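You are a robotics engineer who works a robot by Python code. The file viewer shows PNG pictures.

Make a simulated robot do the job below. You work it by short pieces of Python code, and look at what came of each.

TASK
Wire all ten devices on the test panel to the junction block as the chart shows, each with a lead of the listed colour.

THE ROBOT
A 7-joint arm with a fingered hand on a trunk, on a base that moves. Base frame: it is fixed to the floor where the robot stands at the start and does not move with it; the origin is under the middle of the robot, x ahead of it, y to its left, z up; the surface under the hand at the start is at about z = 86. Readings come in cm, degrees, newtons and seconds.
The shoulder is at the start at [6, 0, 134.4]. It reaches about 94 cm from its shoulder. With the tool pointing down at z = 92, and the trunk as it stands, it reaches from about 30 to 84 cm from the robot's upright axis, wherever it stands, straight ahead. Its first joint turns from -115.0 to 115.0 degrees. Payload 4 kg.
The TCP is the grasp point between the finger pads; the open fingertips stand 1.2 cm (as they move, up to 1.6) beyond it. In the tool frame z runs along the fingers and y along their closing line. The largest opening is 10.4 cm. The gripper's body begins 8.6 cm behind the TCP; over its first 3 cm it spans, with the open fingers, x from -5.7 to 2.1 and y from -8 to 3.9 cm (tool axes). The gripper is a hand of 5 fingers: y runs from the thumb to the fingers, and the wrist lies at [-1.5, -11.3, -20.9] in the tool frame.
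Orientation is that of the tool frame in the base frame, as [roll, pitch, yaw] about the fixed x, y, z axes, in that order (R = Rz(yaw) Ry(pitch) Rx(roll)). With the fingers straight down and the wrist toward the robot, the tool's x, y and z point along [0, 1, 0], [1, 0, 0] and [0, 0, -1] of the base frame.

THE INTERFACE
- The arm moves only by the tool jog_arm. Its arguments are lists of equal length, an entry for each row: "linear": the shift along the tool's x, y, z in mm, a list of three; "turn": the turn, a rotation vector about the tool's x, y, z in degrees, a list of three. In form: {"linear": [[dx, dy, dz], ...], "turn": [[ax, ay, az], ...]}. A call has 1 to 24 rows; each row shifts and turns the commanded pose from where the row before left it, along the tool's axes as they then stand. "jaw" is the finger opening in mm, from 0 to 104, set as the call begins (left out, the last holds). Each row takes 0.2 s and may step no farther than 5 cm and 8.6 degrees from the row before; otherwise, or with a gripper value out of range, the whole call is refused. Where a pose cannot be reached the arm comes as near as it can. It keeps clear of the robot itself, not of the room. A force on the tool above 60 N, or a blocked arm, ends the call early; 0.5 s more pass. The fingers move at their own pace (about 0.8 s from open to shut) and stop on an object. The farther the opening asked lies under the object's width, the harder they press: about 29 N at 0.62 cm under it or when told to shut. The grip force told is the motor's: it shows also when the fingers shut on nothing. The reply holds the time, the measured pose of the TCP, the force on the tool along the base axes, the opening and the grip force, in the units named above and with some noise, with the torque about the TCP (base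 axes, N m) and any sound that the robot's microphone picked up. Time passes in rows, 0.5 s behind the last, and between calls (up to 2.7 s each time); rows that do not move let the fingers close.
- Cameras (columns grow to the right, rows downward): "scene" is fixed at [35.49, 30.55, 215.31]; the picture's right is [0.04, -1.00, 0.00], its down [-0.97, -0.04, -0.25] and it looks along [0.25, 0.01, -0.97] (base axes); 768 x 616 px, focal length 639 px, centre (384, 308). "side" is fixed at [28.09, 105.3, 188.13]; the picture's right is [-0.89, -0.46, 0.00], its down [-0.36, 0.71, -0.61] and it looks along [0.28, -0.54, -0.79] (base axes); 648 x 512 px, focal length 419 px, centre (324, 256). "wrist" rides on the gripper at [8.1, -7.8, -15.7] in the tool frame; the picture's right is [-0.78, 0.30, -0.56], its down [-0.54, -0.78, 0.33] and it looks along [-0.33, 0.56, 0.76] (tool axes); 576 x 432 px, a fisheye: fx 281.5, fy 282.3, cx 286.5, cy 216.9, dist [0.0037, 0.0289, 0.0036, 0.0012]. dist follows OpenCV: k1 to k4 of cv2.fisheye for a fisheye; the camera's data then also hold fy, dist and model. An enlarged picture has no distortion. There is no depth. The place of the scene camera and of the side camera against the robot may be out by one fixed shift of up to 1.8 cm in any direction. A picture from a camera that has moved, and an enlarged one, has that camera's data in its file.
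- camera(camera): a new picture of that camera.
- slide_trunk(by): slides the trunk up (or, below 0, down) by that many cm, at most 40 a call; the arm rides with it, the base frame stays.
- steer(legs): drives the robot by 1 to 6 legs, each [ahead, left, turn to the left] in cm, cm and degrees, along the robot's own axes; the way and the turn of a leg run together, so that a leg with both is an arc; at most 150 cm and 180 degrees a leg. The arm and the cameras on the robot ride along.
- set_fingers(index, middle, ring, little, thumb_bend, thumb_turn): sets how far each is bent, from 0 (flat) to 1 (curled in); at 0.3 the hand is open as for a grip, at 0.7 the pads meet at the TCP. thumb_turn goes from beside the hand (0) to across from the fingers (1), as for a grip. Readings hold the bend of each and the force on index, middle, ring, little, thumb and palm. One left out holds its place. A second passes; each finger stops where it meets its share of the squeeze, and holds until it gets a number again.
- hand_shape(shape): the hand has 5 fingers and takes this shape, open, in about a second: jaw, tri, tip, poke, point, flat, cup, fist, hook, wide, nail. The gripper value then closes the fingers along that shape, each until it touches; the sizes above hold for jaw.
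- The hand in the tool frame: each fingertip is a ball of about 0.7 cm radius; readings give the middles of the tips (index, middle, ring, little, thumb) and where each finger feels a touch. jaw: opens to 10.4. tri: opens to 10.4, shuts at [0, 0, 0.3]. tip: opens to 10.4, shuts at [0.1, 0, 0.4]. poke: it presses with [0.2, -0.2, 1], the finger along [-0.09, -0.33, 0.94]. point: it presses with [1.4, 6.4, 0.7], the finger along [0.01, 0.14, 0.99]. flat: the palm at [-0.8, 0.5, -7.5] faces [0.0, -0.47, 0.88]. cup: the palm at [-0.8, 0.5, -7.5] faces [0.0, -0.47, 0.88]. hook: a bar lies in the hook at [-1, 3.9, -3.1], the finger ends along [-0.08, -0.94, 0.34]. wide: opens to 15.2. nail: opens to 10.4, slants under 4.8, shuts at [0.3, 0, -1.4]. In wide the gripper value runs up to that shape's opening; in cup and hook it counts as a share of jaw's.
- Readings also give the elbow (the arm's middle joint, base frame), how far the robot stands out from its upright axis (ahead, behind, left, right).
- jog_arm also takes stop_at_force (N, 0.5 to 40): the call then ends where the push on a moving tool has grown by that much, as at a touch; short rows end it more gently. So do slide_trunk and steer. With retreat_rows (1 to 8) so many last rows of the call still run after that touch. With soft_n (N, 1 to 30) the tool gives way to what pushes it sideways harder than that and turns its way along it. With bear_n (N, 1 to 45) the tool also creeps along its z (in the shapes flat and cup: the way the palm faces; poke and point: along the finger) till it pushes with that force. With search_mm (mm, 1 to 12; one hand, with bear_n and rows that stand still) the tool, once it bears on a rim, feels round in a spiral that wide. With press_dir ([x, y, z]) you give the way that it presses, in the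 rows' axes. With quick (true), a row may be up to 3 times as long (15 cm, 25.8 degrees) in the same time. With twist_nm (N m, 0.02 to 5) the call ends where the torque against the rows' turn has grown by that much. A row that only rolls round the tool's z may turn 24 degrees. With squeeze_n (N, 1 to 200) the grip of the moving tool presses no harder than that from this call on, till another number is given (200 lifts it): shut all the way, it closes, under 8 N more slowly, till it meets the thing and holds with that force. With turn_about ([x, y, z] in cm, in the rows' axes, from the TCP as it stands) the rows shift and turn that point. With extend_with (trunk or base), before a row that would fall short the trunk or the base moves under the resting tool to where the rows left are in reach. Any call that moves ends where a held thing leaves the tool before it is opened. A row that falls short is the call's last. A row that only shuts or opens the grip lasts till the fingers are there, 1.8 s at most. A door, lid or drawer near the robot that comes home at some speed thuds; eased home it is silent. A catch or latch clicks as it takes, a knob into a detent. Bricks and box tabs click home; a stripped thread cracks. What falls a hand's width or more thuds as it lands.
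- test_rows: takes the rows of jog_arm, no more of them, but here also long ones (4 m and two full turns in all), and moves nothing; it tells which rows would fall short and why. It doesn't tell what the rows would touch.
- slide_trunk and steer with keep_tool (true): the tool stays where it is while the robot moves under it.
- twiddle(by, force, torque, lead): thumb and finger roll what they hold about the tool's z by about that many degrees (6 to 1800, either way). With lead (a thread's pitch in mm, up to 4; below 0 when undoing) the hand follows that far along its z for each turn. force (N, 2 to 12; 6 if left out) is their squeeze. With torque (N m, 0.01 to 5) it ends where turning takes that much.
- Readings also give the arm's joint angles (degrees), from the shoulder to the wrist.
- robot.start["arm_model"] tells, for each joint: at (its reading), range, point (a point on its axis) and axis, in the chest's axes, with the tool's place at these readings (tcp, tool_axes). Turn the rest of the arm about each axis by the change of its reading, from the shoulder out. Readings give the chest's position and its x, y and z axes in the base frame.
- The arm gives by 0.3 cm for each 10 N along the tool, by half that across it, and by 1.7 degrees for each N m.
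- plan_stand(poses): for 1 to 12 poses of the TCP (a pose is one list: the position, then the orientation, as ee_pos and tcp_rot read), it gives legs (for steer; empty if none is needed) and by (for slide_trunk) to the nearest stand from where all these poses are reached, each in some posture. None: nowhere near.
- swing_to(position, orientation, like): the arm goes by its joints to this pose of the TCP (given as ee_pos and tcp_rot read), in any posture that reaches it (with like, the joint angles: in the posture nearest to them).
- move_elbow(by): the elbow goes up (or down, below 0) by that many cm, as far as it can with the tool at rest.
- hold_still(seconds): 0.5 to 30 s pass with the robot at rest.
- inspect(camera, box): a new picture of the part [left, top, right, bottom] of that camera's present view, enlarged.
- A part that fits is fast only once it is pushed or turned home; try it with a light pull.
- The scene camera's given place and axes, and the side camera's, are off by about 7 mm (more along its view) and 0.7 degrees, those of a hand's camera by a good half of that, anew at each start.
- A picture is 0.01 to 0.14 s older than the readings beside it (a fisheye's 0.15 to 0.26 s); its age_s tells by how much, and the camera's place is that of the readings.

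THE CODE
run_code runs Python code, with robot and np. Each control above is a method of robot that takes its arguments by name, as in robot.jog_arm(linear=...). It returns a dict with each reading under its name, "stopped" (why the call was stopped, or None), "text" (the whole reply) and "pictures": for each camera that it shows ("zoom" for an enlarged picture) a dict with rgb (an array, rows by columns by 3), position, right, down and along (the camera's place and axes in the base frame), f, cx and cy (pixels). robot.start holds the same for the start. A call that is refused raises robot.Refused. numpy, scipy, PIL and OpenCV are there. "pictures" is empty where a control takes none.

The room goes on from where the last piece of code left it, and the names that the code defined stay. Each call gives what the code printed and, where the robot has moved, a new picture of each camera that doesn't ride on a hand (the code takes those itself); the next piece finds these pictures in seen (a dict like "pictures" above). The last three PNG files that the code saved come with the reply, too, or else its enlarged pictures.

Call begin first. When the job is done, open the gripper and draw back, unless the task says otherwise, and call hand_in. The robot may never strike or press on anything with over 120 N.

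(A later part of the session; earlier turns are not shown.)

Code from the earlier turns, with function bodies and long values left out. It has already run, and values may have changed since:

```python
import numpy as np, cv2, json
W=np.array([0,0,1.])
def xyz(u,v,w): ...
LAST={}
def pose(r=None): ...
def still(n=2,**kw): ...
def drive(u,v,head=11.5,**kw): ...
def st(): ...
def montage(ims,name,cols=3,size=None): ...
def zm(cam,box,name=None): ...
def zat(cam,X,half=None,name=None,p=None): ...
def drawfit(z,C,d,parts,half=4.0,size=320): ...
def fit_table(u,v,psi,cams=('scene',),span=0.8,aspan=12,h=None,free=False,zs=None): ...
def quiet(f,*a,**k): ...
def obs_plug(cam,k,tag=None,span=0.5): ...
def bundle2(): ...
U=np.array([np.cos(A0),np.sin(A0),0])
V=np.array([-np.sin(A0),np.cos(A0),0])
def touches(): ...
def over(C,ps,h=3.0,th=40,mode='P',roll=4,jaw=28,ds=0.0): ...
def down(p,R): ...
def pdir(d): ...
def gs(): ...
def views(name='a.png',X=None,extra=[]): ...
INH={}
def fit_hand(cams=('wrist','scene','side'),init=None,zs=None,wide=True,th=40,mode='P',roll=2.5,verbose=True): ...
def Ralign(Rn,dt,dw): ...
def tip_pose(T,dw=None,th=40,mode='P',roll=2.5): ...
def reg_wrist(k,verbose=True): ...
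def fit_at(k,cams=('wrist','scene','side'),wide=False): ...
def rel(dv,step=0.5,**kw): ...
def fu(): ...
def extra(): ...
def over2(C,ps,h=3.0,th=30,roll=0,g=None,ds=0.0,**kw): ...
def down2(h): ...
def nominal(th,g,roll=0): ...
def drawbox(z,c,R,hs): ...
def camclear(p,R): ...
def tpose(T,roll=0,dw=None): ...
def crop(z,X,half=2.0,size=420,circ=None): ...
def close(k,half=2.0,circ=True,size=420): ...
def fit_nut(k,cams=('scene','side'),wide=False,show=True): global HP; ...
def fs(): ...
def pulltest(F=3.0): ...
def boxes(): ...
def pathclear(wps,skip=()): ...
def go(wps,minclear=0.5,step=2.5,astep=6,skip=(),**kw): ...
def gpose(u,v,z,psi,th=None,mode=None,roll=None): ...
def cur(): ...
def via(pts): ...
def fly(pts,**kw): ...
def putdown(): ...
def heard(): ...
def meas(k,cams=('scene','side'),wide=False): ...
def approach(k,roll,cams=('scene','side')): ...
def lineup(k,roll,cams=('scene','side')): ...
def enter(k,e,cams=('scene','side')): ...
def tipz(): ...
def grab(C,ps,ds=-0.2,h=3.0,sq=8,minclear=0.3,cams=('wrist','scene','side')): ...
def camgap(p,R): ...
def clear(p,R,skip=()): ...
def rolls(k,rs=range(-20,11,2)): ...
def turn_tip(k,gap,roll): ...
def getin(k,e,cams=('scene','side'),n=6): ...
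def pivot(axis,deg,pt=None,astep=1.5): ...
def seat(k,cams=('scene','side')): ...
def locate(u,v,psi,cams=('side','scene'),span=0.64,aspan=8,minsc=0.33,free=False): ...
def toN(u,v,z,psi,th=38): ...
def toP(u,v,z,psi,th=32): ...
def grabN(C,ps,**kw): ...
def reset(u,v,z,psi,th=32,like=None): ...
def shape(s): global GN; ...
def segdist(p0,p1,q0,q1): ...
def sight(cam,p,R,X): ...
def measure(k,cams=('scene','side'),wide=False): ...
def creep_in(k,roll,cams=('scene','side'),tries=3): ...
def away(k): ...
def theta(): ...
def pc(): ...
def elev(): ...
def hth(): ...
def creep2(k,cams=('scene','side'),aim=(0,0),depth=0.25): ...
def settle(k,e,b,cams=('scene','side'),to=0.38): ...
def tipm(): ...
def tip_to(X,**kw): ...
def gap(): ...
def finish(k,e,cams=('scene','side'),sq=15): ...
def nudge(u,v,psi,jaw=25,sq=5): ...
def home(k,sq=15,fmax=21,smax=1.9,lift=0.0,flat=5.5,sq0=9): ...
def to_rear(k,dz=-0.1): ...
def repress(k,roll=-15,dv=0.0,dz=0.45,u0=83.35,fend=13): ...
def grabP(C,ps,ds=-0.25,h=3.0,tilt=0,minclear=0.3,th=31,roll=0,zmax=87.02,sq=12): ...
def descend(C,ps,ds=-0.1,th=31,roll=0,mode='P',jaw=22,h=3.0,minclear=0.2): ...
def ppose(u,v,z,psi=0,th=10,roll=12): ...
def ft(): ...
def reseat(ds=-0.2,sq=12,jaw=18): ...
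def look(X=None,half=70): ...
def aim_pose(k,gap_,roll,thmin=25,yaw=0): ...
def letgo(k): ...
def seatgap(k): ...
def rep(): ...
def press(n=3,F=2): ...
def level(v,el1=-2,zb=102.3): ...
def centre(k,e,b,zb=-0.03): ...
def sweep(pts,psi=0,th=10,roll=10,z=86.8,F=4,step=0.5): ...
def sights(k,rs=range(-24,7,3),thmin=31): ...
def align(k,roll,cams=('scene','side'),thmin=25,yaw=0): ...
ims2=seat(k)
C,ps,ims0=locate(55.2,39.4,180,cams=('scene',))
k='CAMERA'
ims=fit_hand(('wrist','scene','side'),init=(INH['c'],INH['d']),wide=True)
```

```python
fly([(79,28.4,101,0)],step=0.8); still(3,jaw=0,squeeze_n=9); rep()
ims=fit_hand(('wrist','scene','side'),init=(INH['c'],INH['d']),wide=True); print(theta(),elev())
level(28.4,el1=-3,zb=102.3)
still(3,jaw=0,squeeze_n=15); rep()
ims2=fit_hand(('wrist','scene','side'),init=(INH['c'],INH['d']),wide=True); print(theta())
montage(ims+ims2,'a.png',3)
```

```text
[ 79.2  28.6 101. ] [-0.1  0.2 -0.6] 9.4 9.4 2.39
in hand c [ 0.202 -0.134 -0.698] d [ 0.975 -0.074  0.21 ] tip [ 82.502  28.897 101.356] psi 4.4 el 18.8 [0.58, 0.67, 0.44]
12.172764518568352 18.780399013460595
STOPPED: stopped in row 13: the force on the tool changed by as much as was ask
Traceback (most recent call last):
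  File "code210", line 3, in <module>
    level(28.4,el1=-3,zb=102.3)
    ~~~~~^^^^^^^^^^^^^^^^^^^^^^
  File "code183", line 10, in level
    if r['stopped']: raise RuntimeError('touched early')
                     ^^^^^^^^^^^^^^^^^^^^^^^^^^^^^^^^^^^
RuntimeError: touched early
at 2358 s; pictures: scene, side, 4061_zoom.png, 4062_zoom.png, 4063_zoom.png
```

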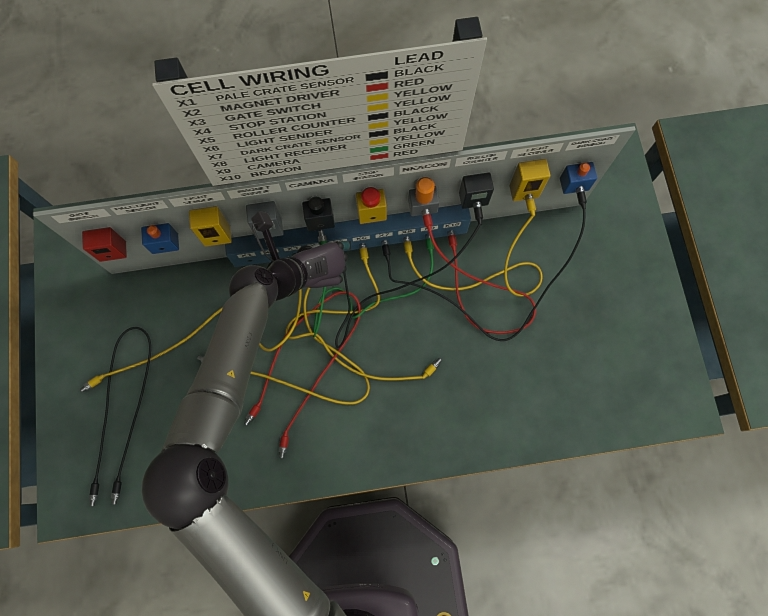

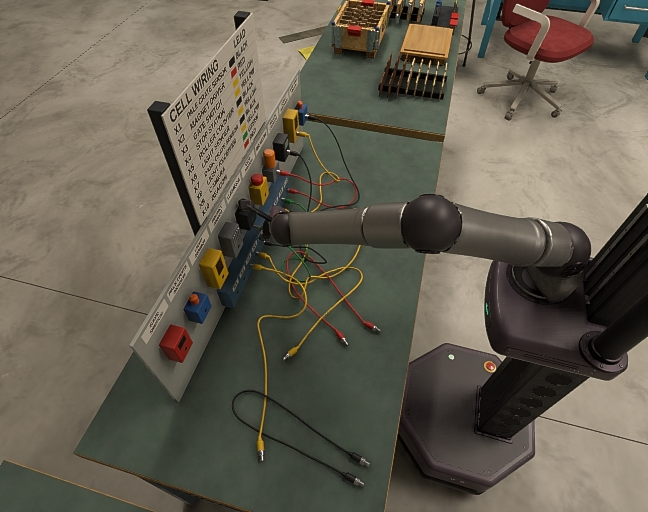

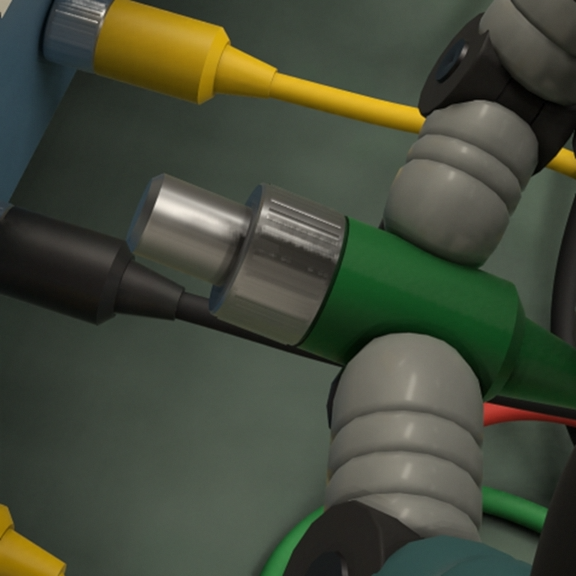

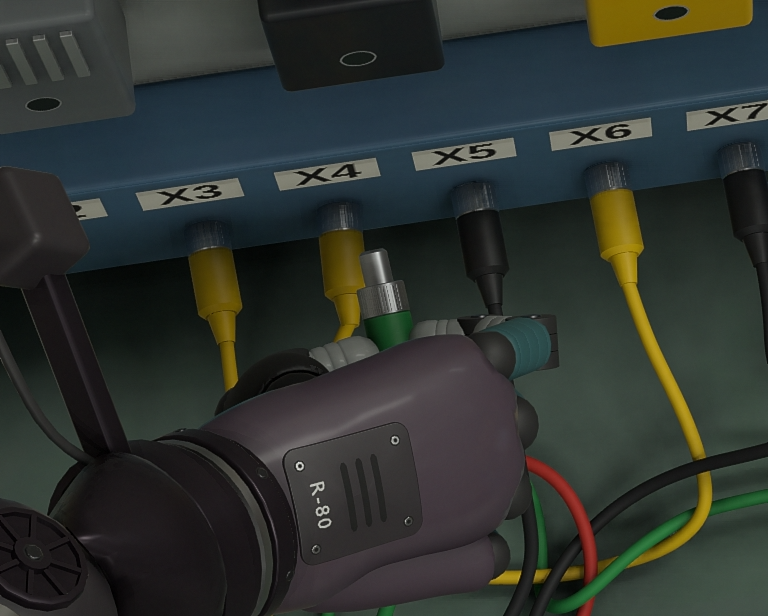

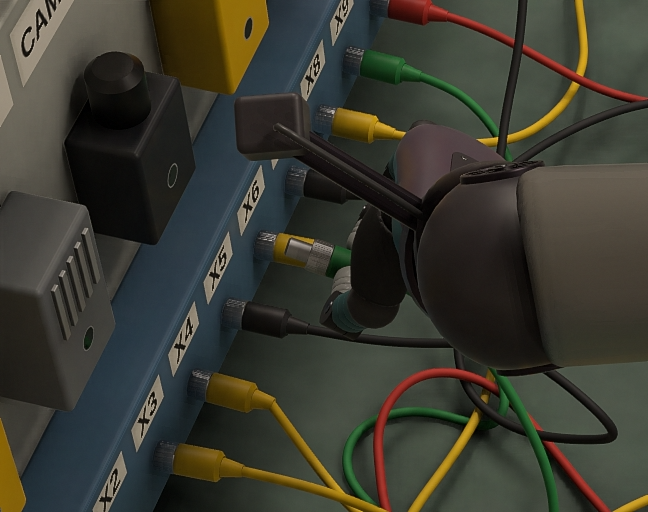

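```python
still(3); fs(); print(pc(), LAST.get('wrist_torque'), gap()); st(); print(clear(*pose()),camgap(*pose()))
ims=fit_hand(('wrist','scene','side'),init=(INH['c'],INH['d']),wide=True); print(theta(),elev())
montage([zat('wrist',xyz(*pc()),half=90)['rgb'],zat('side',xyz(*pc())+W*3)['rgb'],zat('scene',xyz(*pc())+W*3)['rgb']],'a.png',3)
```

```text
F [-0.894  0.268 -0.6  ] ff 9.0 8.8 0.1 shear 0.13 -0.28 tcp [85.122 28.247 99.75 ] []
[ 84.936  28.38  100.452] None 2.250288870345316
tcp [85.122 28.247 99.75 ] rot [-179.9, -31.0, 11.7] q [-28.5, 63.9, -37.9, 69.6, -17.0, 34.8, 127.8] F [-1.3, 0.2, -0.8] w 0.78 base (array([ 9.968, 32.531]), 11.0) elb [ 43.79   47.115 135.08 ]
(2.6, 'inT', 'CAMERA') (5.83, 'panel')
in hand c [ 0.264 -0.214 -0.814] d [ 0.984 -0.046  0.171] tip [ 87.891  28.603 101.731] psi 2.8 el 21.1 [0.44, 0.57, 0.3]
9.840120102914412 21.14105098511504
at 2359 s; pictures: scene, side
```

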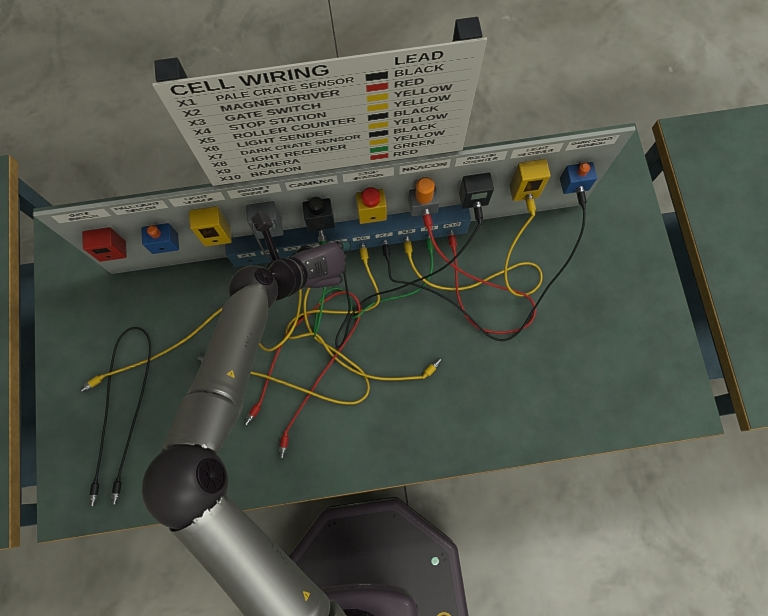

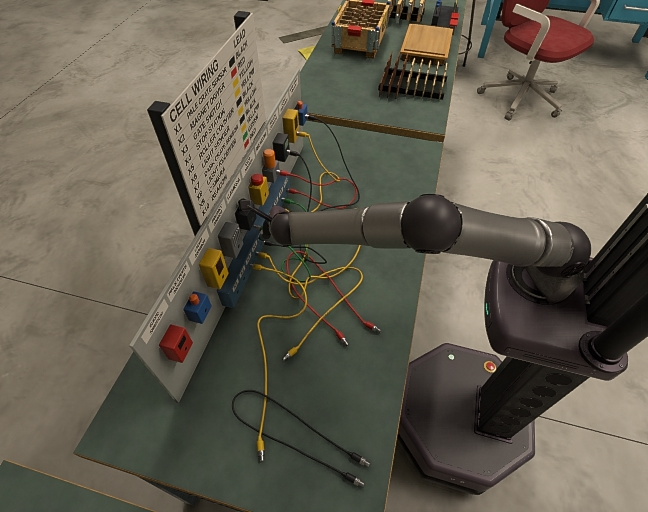

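```python
X=xyz(87.5,28.4,102)
montage([cv2.resize(zat('wrist',X,half=70)['rgb'],(600,450)),crop(zat('side',X),X,4,450),crop(zat('scene',X),X,4,450)],'a.png',3)
```

```text
at 2359 s; pictures: a.png
```

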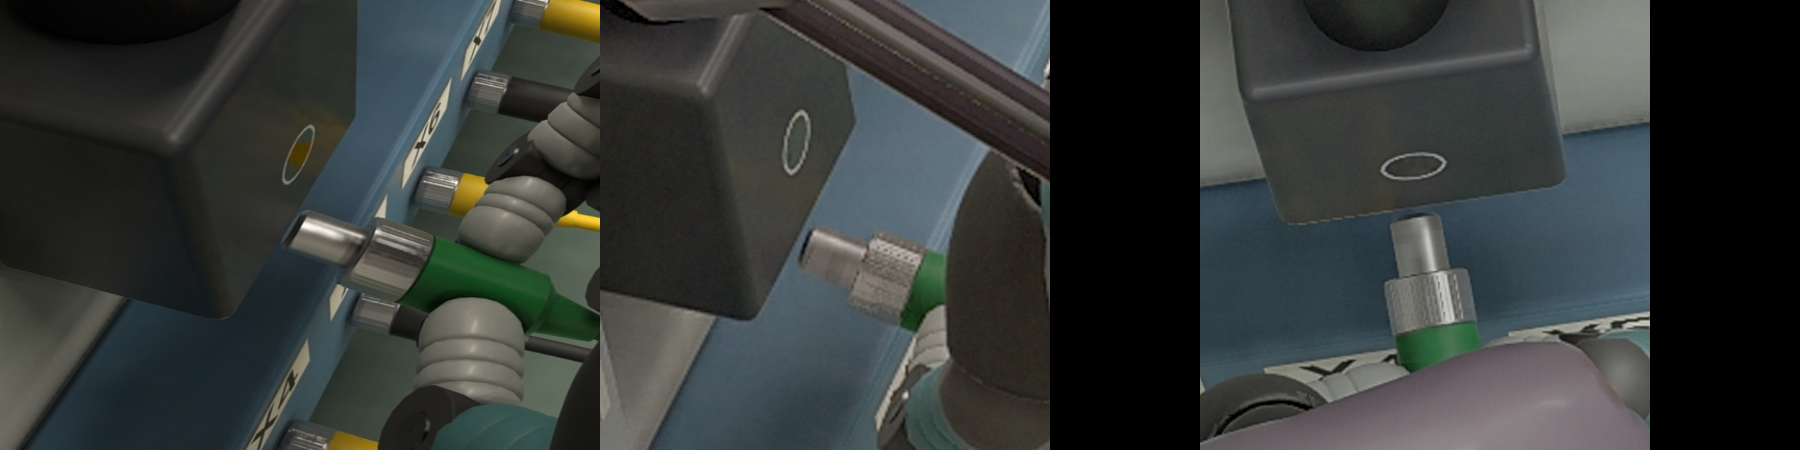

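```python
still(3,jaw=0,squeeze_n=14); rep()
z1=zm('side',[255,215,375,310]); z2=zm('scene',[270,240,420,360])
montage([cv2.resize(z1['rgb'],(900,712)),cv2.resize(z2['rgb'],(890,712))],'a.png',2)
```

```text
[ 84.6  28.3 101.1] [-0.9  0.4 -0. ] 12.3 12.1 2.25
at 2360 s; pictures: scene, side, a.png
```

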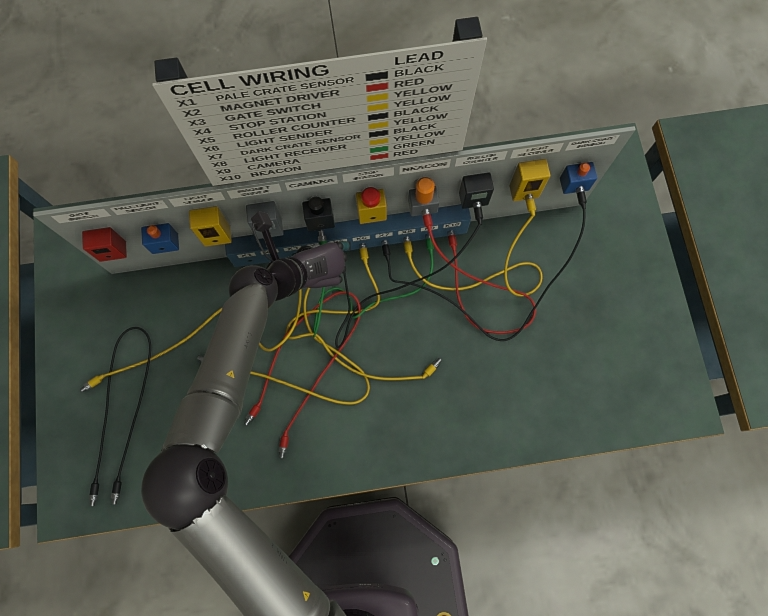

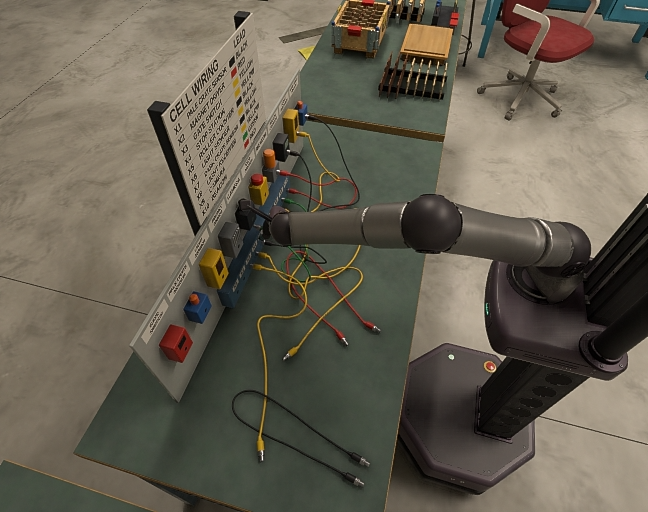

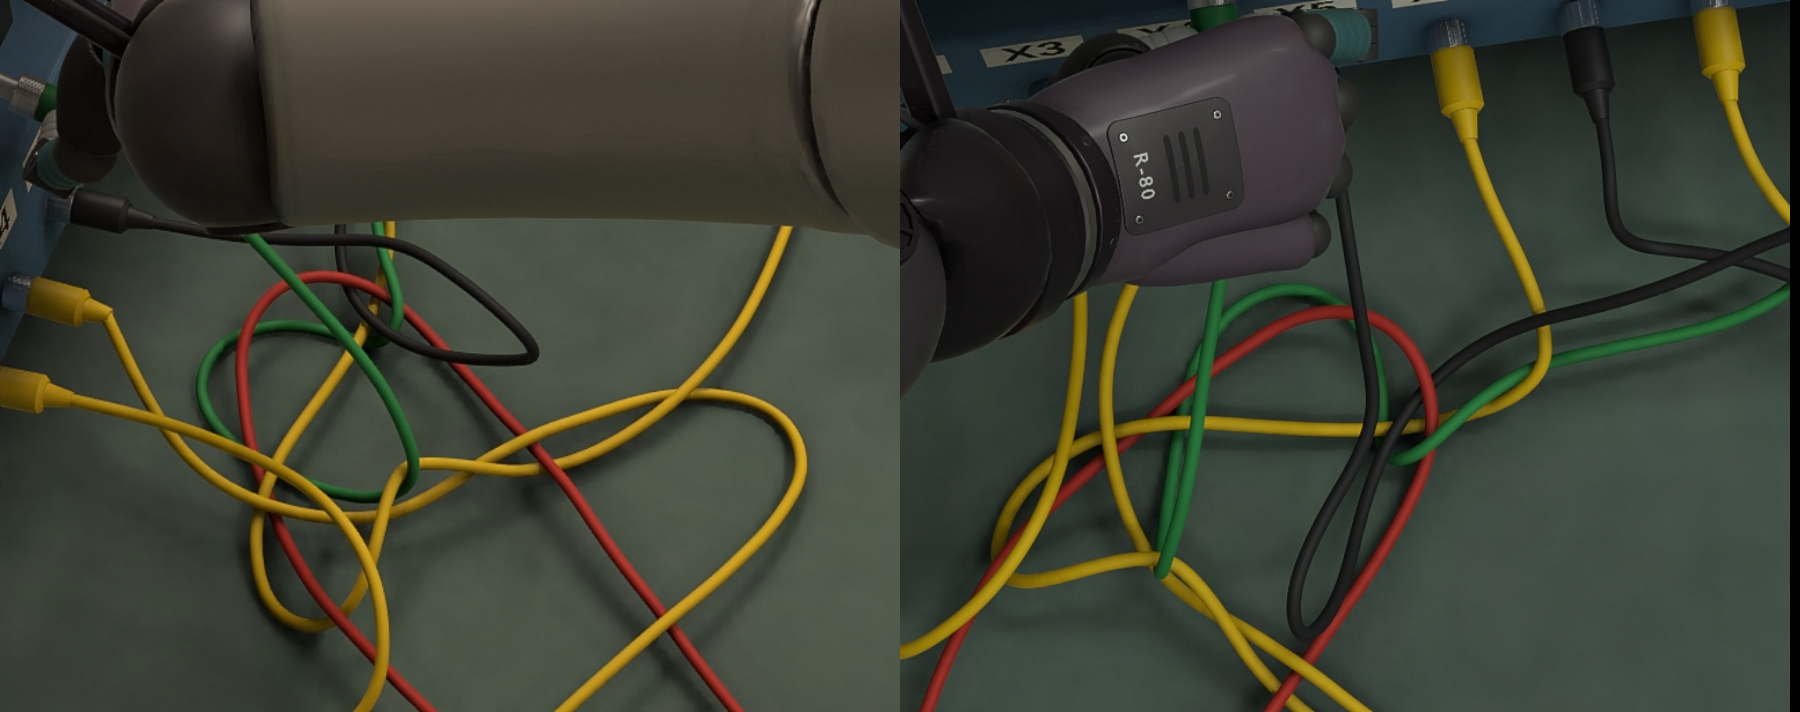

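```python
still(3,jaw=0,squeeze_n=15)
for p_ in [(82,28.4,101.5,0),(81.5,28.4,106,0),(81.5,27,110,0),(81.5,26,114,0),(81.5,25,117,0)]:
    fly([p_],step=0.7); still(3); rep()
    if gap()<2.15 or np.linalg.norm(fu())>3: break
z1=zm('side',[245,195,385,306]); z2=zm('scene',[270,240,420,360])
montage([cv2.resize(z1['rgb'],(900,712)),cv2.resize(z2['rgb'],(890,712))],'a.png',2)
```

```text
[ 82.1  28.4 101.5] [-0.2  0.7 -0.5] 13.5 13.4 2.25
[ 81.4  28.5 106. ] [-0.6  0.1 -0.4] 13.7 13.5 2.23
[ 81.5  27.  110. ] [-0.1  0.3 -1. ] 13.7 13.5 2.23
[ 81.5  26.  113.9] [-0.   0.1 -0.1] 14.4 13.9 2.25
[ 81.6  24.9 117.1] [ 0.   0.3 -0.4] 15.1 14.4 2.25
at 2372 s; pictures: scene, side, a.png
```

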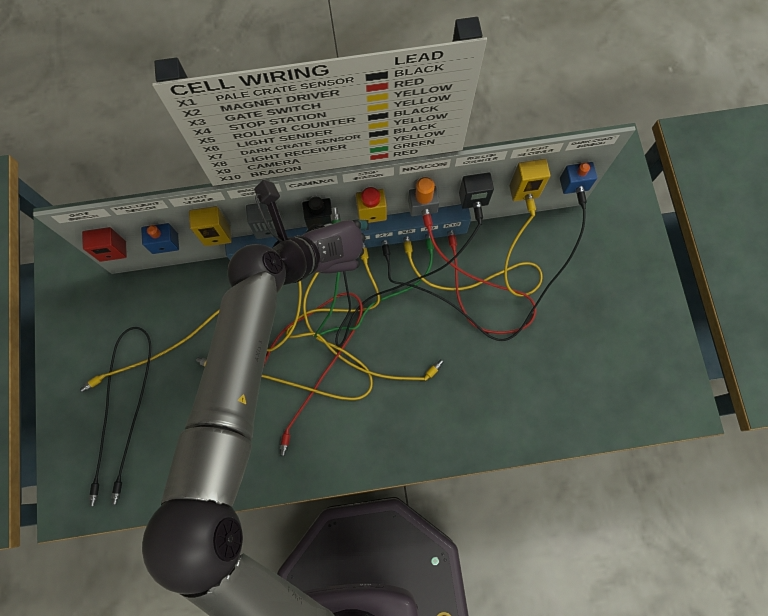

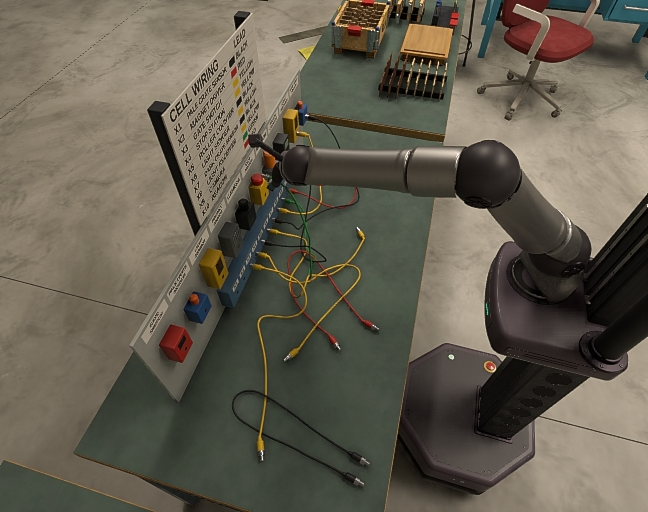

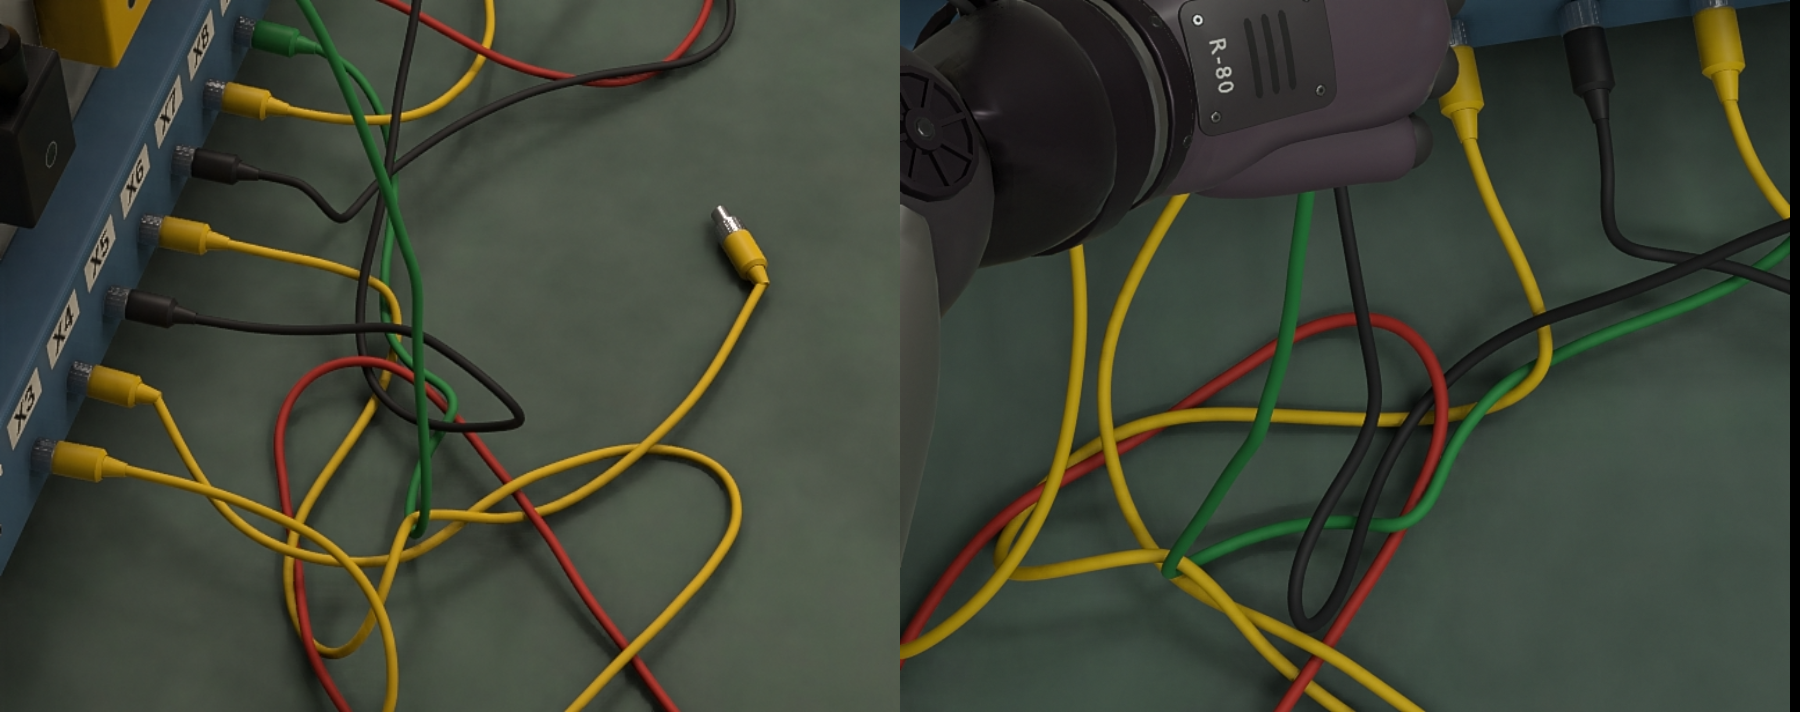

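```python
fly([(80,28.4,108,0),(80,28.4,100.5,0)],step=1.0); still(3); rep()
ims=fit_hand(('wrist','scene','side'),init=(INH['c'],INH['d']),wide=True); print(theta(),elev(),pc(),tipm())
montage(ims+[cv2.resize(zat('wrist',xyz(*pc()),half=50)['rgb'],(426,320))],'a.png',4)
```

```text
[ 80.2  28.4 100.5] [0.1 0.2 0.1] 15.1 14.6 2.25
in hand c [ 0.194 -0.16  -0.856] d [ 0.978 -0.018  0.209] tip [ 83.419  28.587 101.005] psi 1.1 el 19.2 [0.51, 0.68, 0.47]
12.037309037263885 19.15333383982096 [80.415 28.528 99.962] [ 80.129  28.521 100.465]
at 2377 s; pictures: scene, side, a.png
```

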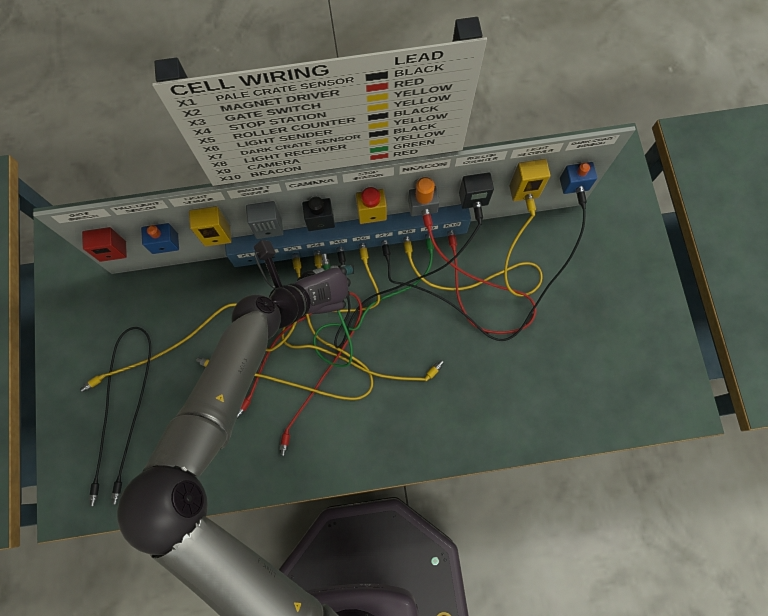

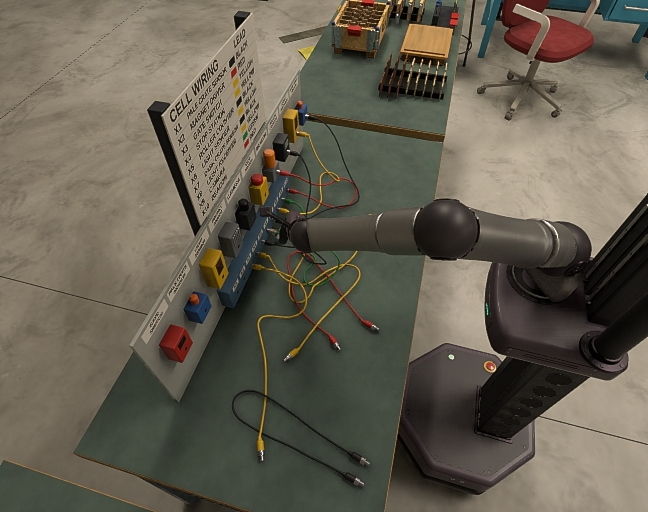

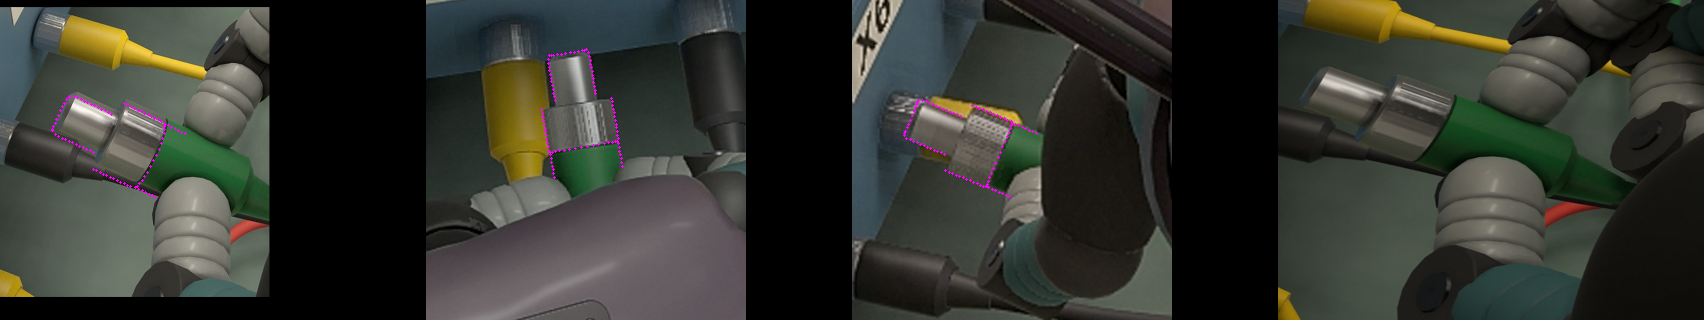

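```python
still(3,jaw=0,squeeze_n=11); rep()
level(28.4,el1=-3,zb=102.3); rep()
still(3,jaw=0,squeeze_n=15); rep()
ims2=fit_hand(('wrist','scene','side'),init=(INH['c'],INH['d']),wide=True); print(theta(),pc(),tipm())
montage(ims2,'a.png',3)
```

```text
[ 80.2  28.4 100.5] [-0.   0.1 -0.4] 12.2 11.2 2.29
levelled at [ 85.064  28.377 101.963] [-0.7 -0.5 -1.6] [9.5, 0.0, 0.1, 0.0, 9.4, 0.0]
[ 82.3  28.2 102.4] [ 0.3 -0.3 -0.4] 4.9 4.7 2.28
[ 82.3  28.2 102.4] [-0.2  0.3  0.2] 6.5 6.3 2.28
in hand c [ 0.001 -0.193 -0.83 ] d [ 0.854 -0.102  0.51 ] tip [ 85.601  28.723 101.767] psi 5.8 el 0.3 [0.49, 0.49, 0.38]
30.86398566221775 [ 82.437  28.403 101.75 ] [ 82.499  28.353 102.477]
at 2388 s; pictures: scene, side, a.png
```

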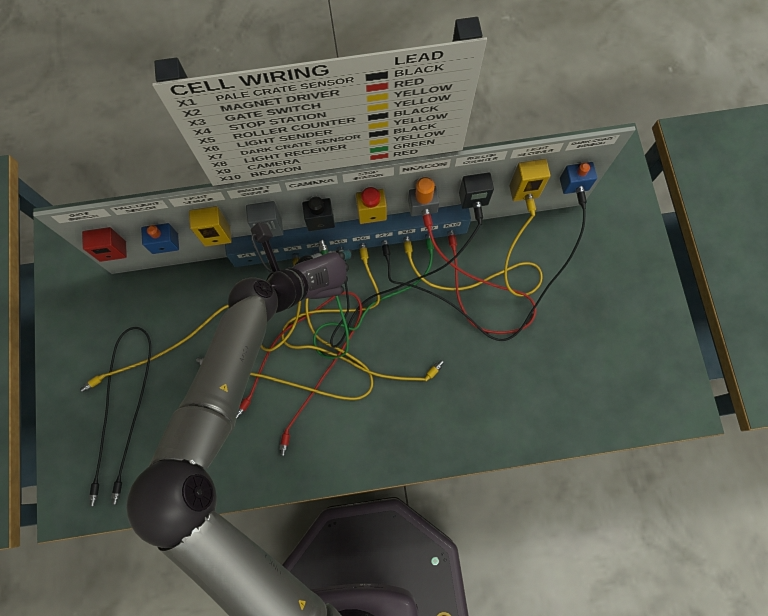

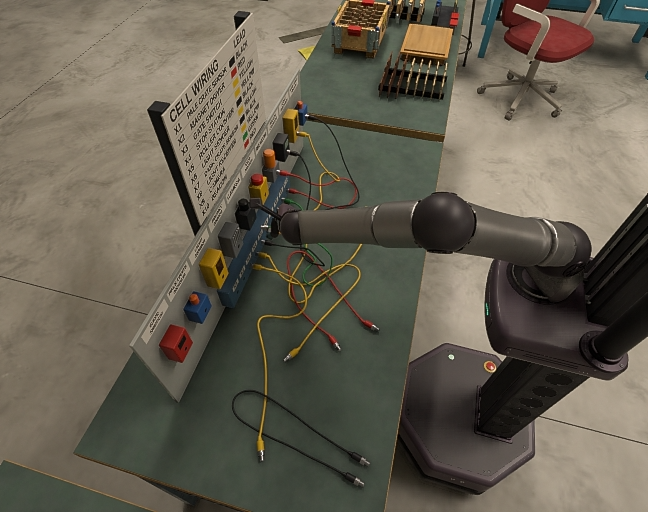

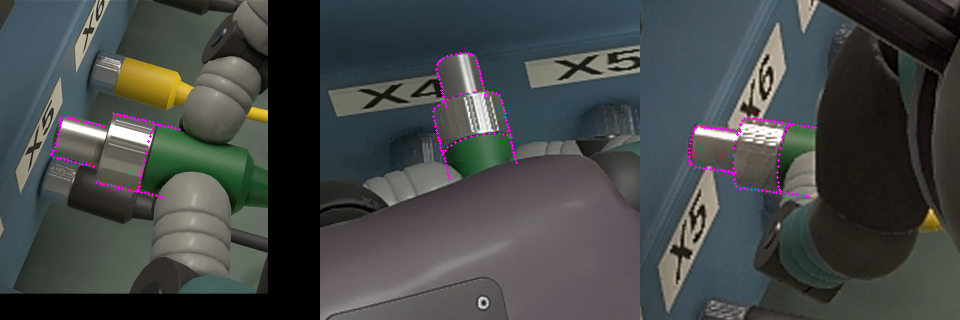

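```python
print(rolls(k,range(-24,11,3))); sights(k,thmin=25); still(2); rep()
```

```text
[(-24, 3.42, 0.6), (-21, 3.54, 0.6), (-18, 3.71, 0.6), (-15, 3.88, 0.6), (-12, 4.05, 0.6), (-9, 4.24, 0.6), (-6, 4.46, 0.6), (-3, 4.72, 0.6), (0, 4.81, 0.6), (3, 4.81, 0.6), (6, 4.81, 0.6), (9, 4.81, 0.6)]
-24 2.2 2.9 | -21 1.9 2.7 | -18 1.5 2.4 | -15 0.6 2.2 | -12 -0.3 2.1 | -9 -0.6 1.9 | -6 0.3 1.8 | -3 0.7 1.8 | 0 0.5 1.8 | 3 0.4 1.8 | 6 0.3 1.8 | 
[ 82.3  28.2 102.4] [-0.5 -0.3 -0.1] 6.5 6.3 2.28
at 2388 s; pictures: scene, side
```

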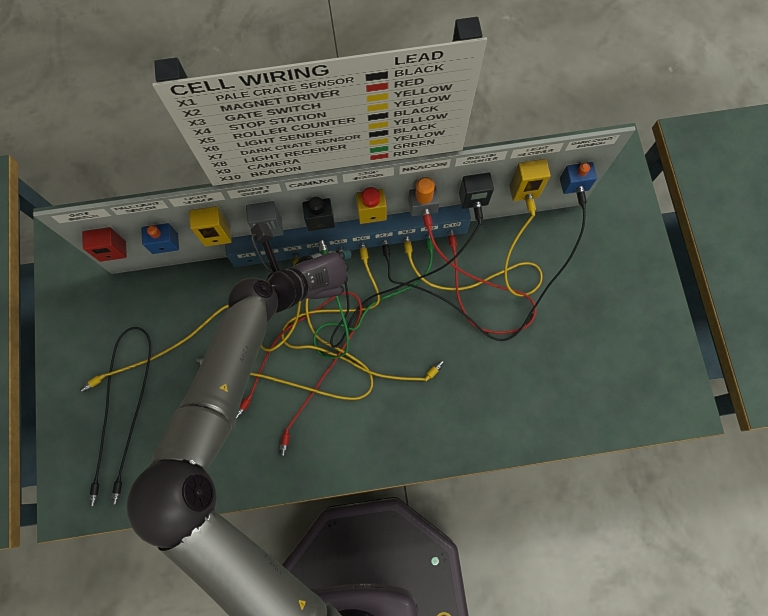

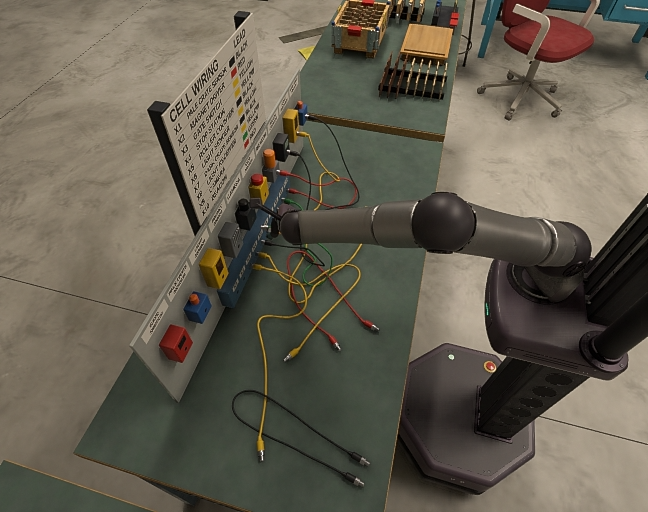

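```python
ims=align(k,-3,thmin=25,yaw=0); rep(); montage(ims+close(k,size=320),'a.png',3)
```

```text
final (0.9, 'thT', 'CAMERA')
  tip-hole [-2.4  -0.04  0.04] dir -1.2 2.1 [0.49, 0.42]
  theta 28.9 gap 2.30 [ 0.1  0.  -0.4]
  tip-hole [-1.63  0.08  0.11] dir 0.5 -0.6 [0.49, 0.45]
  theta 29.3 hand 28.7
[ 82.9  28.2 105. ] [-0.2 -0.2 -0.5] 6.8 6.5 2.3
at 2392 s; pictures: scene, side, a.png
```

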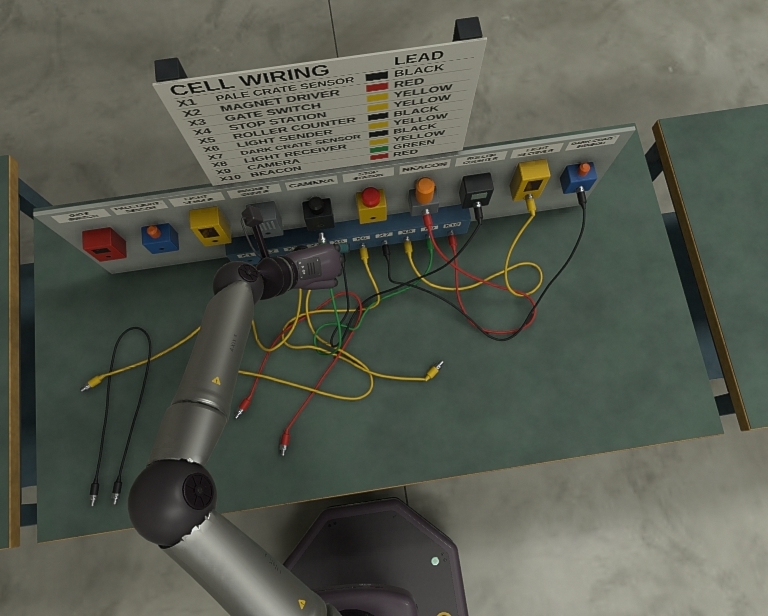

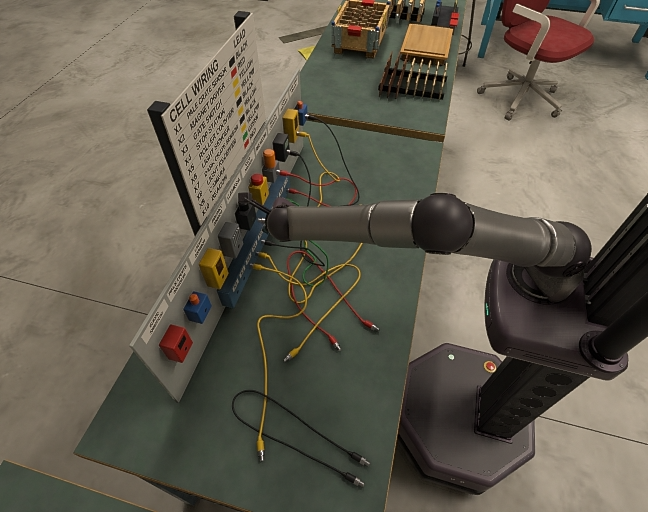

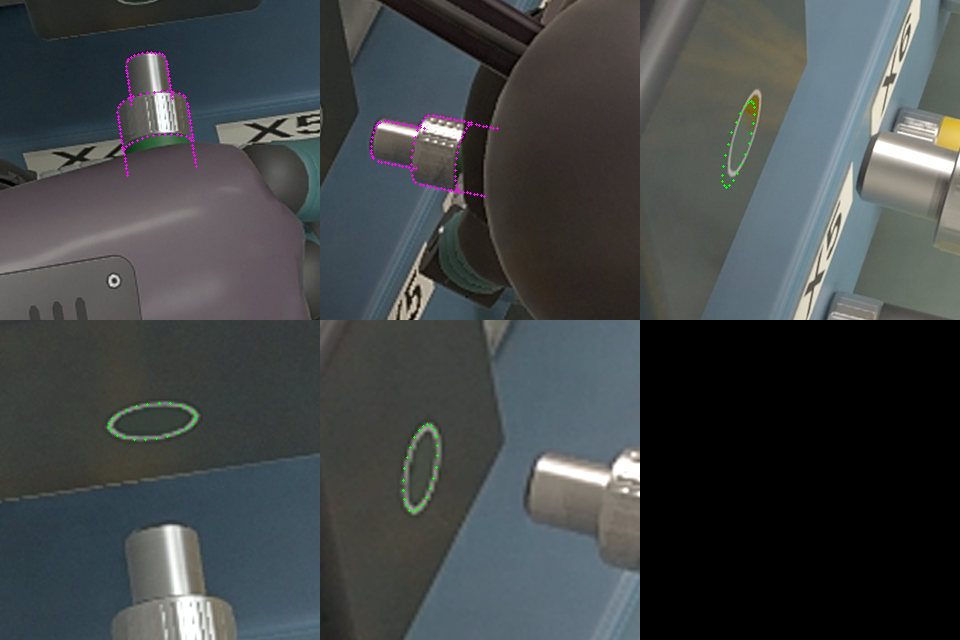

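```python
e,b,f,ims=creep2(k,aim=(0,-0.06)); rep(); montage(ims+close(k,size=320),'a.png',3)
```

```text
tip-hole [-1.6   0.08  0.13] dir 0.6 -0.4 [0.49, 0.44]
  tip-hole [-0.81 -0.07 -0.  ] dir -0.2 -0.2 [0.5, 0.46]
  tip-hole [-0.6   0.06 -0.1 ] dir 0.1 -1.1 [0.49, 0.45]
  tip-hole [-0.32 -0.05 -0.09] dir 0.0 -2.1 [0.45, 0.4]
  tip-hole [-0.05 -0.16  0.21] dir -4.0 6.5 [0.42, 0.39]
  tip-hole [-0.04 -0.01 -0.12] dir -3.2 1.5 [0.46, 0.42]
 F [-0.8 -0.5  0. ] tip-hole [ 0.118  0.004 -0.153] body [ 0.107 -0.207] dir -1.9 1.0 1.0 [0.43, 0.36]
[ 84.5  28.3 104.6] [-0.8 -0.5  0. ] 10.1 9.0 2.29
at 2403 s; pictures: scene, side, a.png
```

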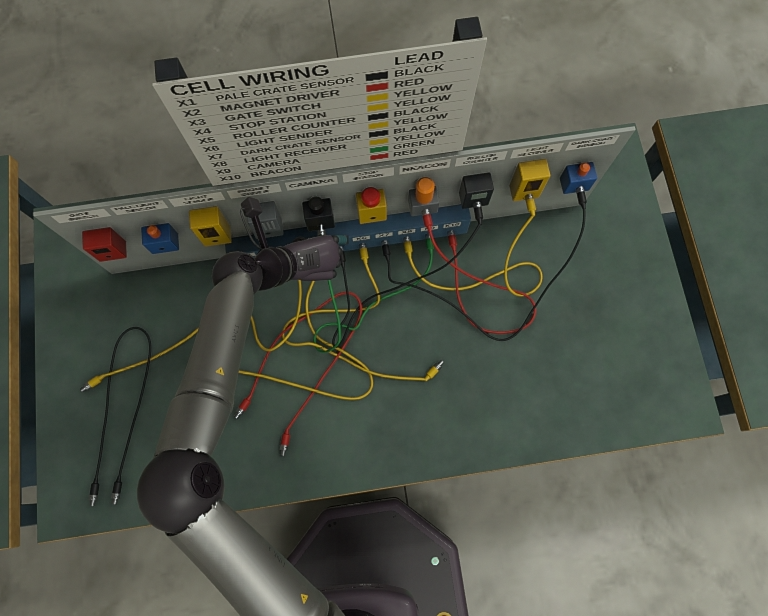

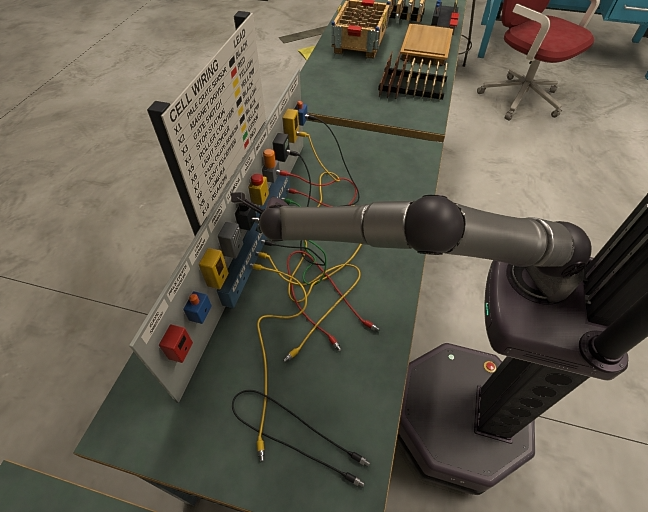

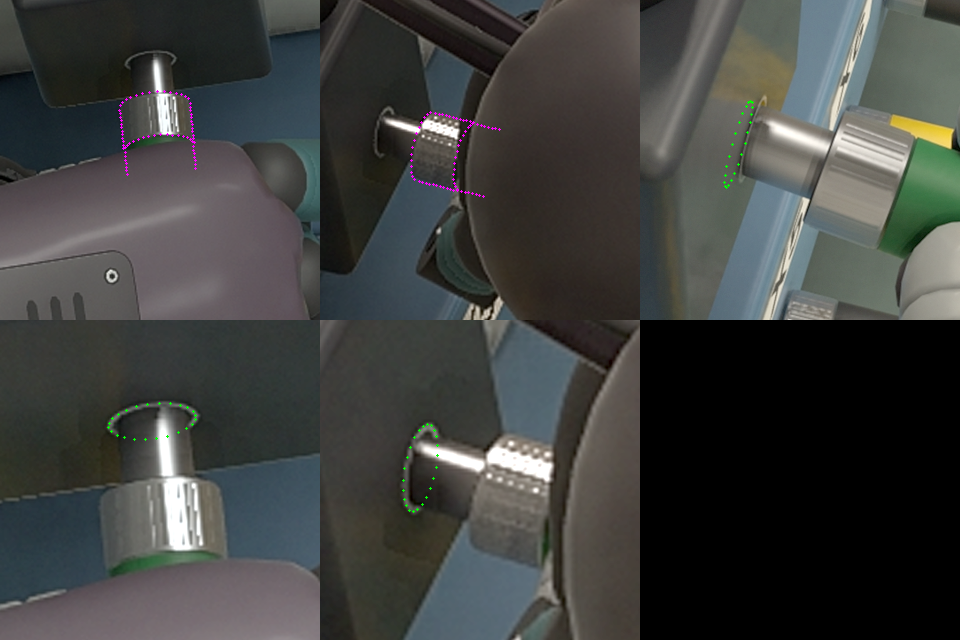

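```python
rel(U*0.15+W*0.08-V*0.06,step=0.05); still(3); fs(); e,b,ims=fit_nut(k)
for i in range(3):
    if fu()[0]<-4 or e[0]>0.5: break
    rel(U*0.15,step=0.05); still(3); fs(); e,b,ims=fit_nut(k); print(gap())
montage(ims+close(k,size=320),'a.png',3)
```

```text
F [-0.595  0.185 -0.3  ] ff 12.6 13.9 0.0 shear 0.12 0.04 tcp [ 85.171  28.186 103.15 ] []
tip-hole [ 0.107 -0.025 -0.096] body [ 0.199 -0.332] dir -4.0 4.3 4.3 [0.32, 0.34]
F [-3.106 -0.15  -0.64 ] ff 12.8 13.7 0.1 shear 0.12 0.05 tcp [ 85.275  28.195 103.26 ] []
tip-hole [ 0.213  0.08  -0.162] body [ 0.069 -0.257] dir 0.2 1.7 1.7 [0.32, 0.34]
2.3209911675833665
F [-4.952  0.254 -0.99 ] ff 12.9 13.9 0.0 shear 0.12 0.04 tcp [ 85.384  28.182 103.21 ] []
tip-hole [ 0.308  0.091 -0.056] body [ 0.054 -0.376] dir 0.7 5.8 5.8 [0.31, 0.31]
2.3209911675833665
at 2408 s; pictures: scene, side, a.png
```

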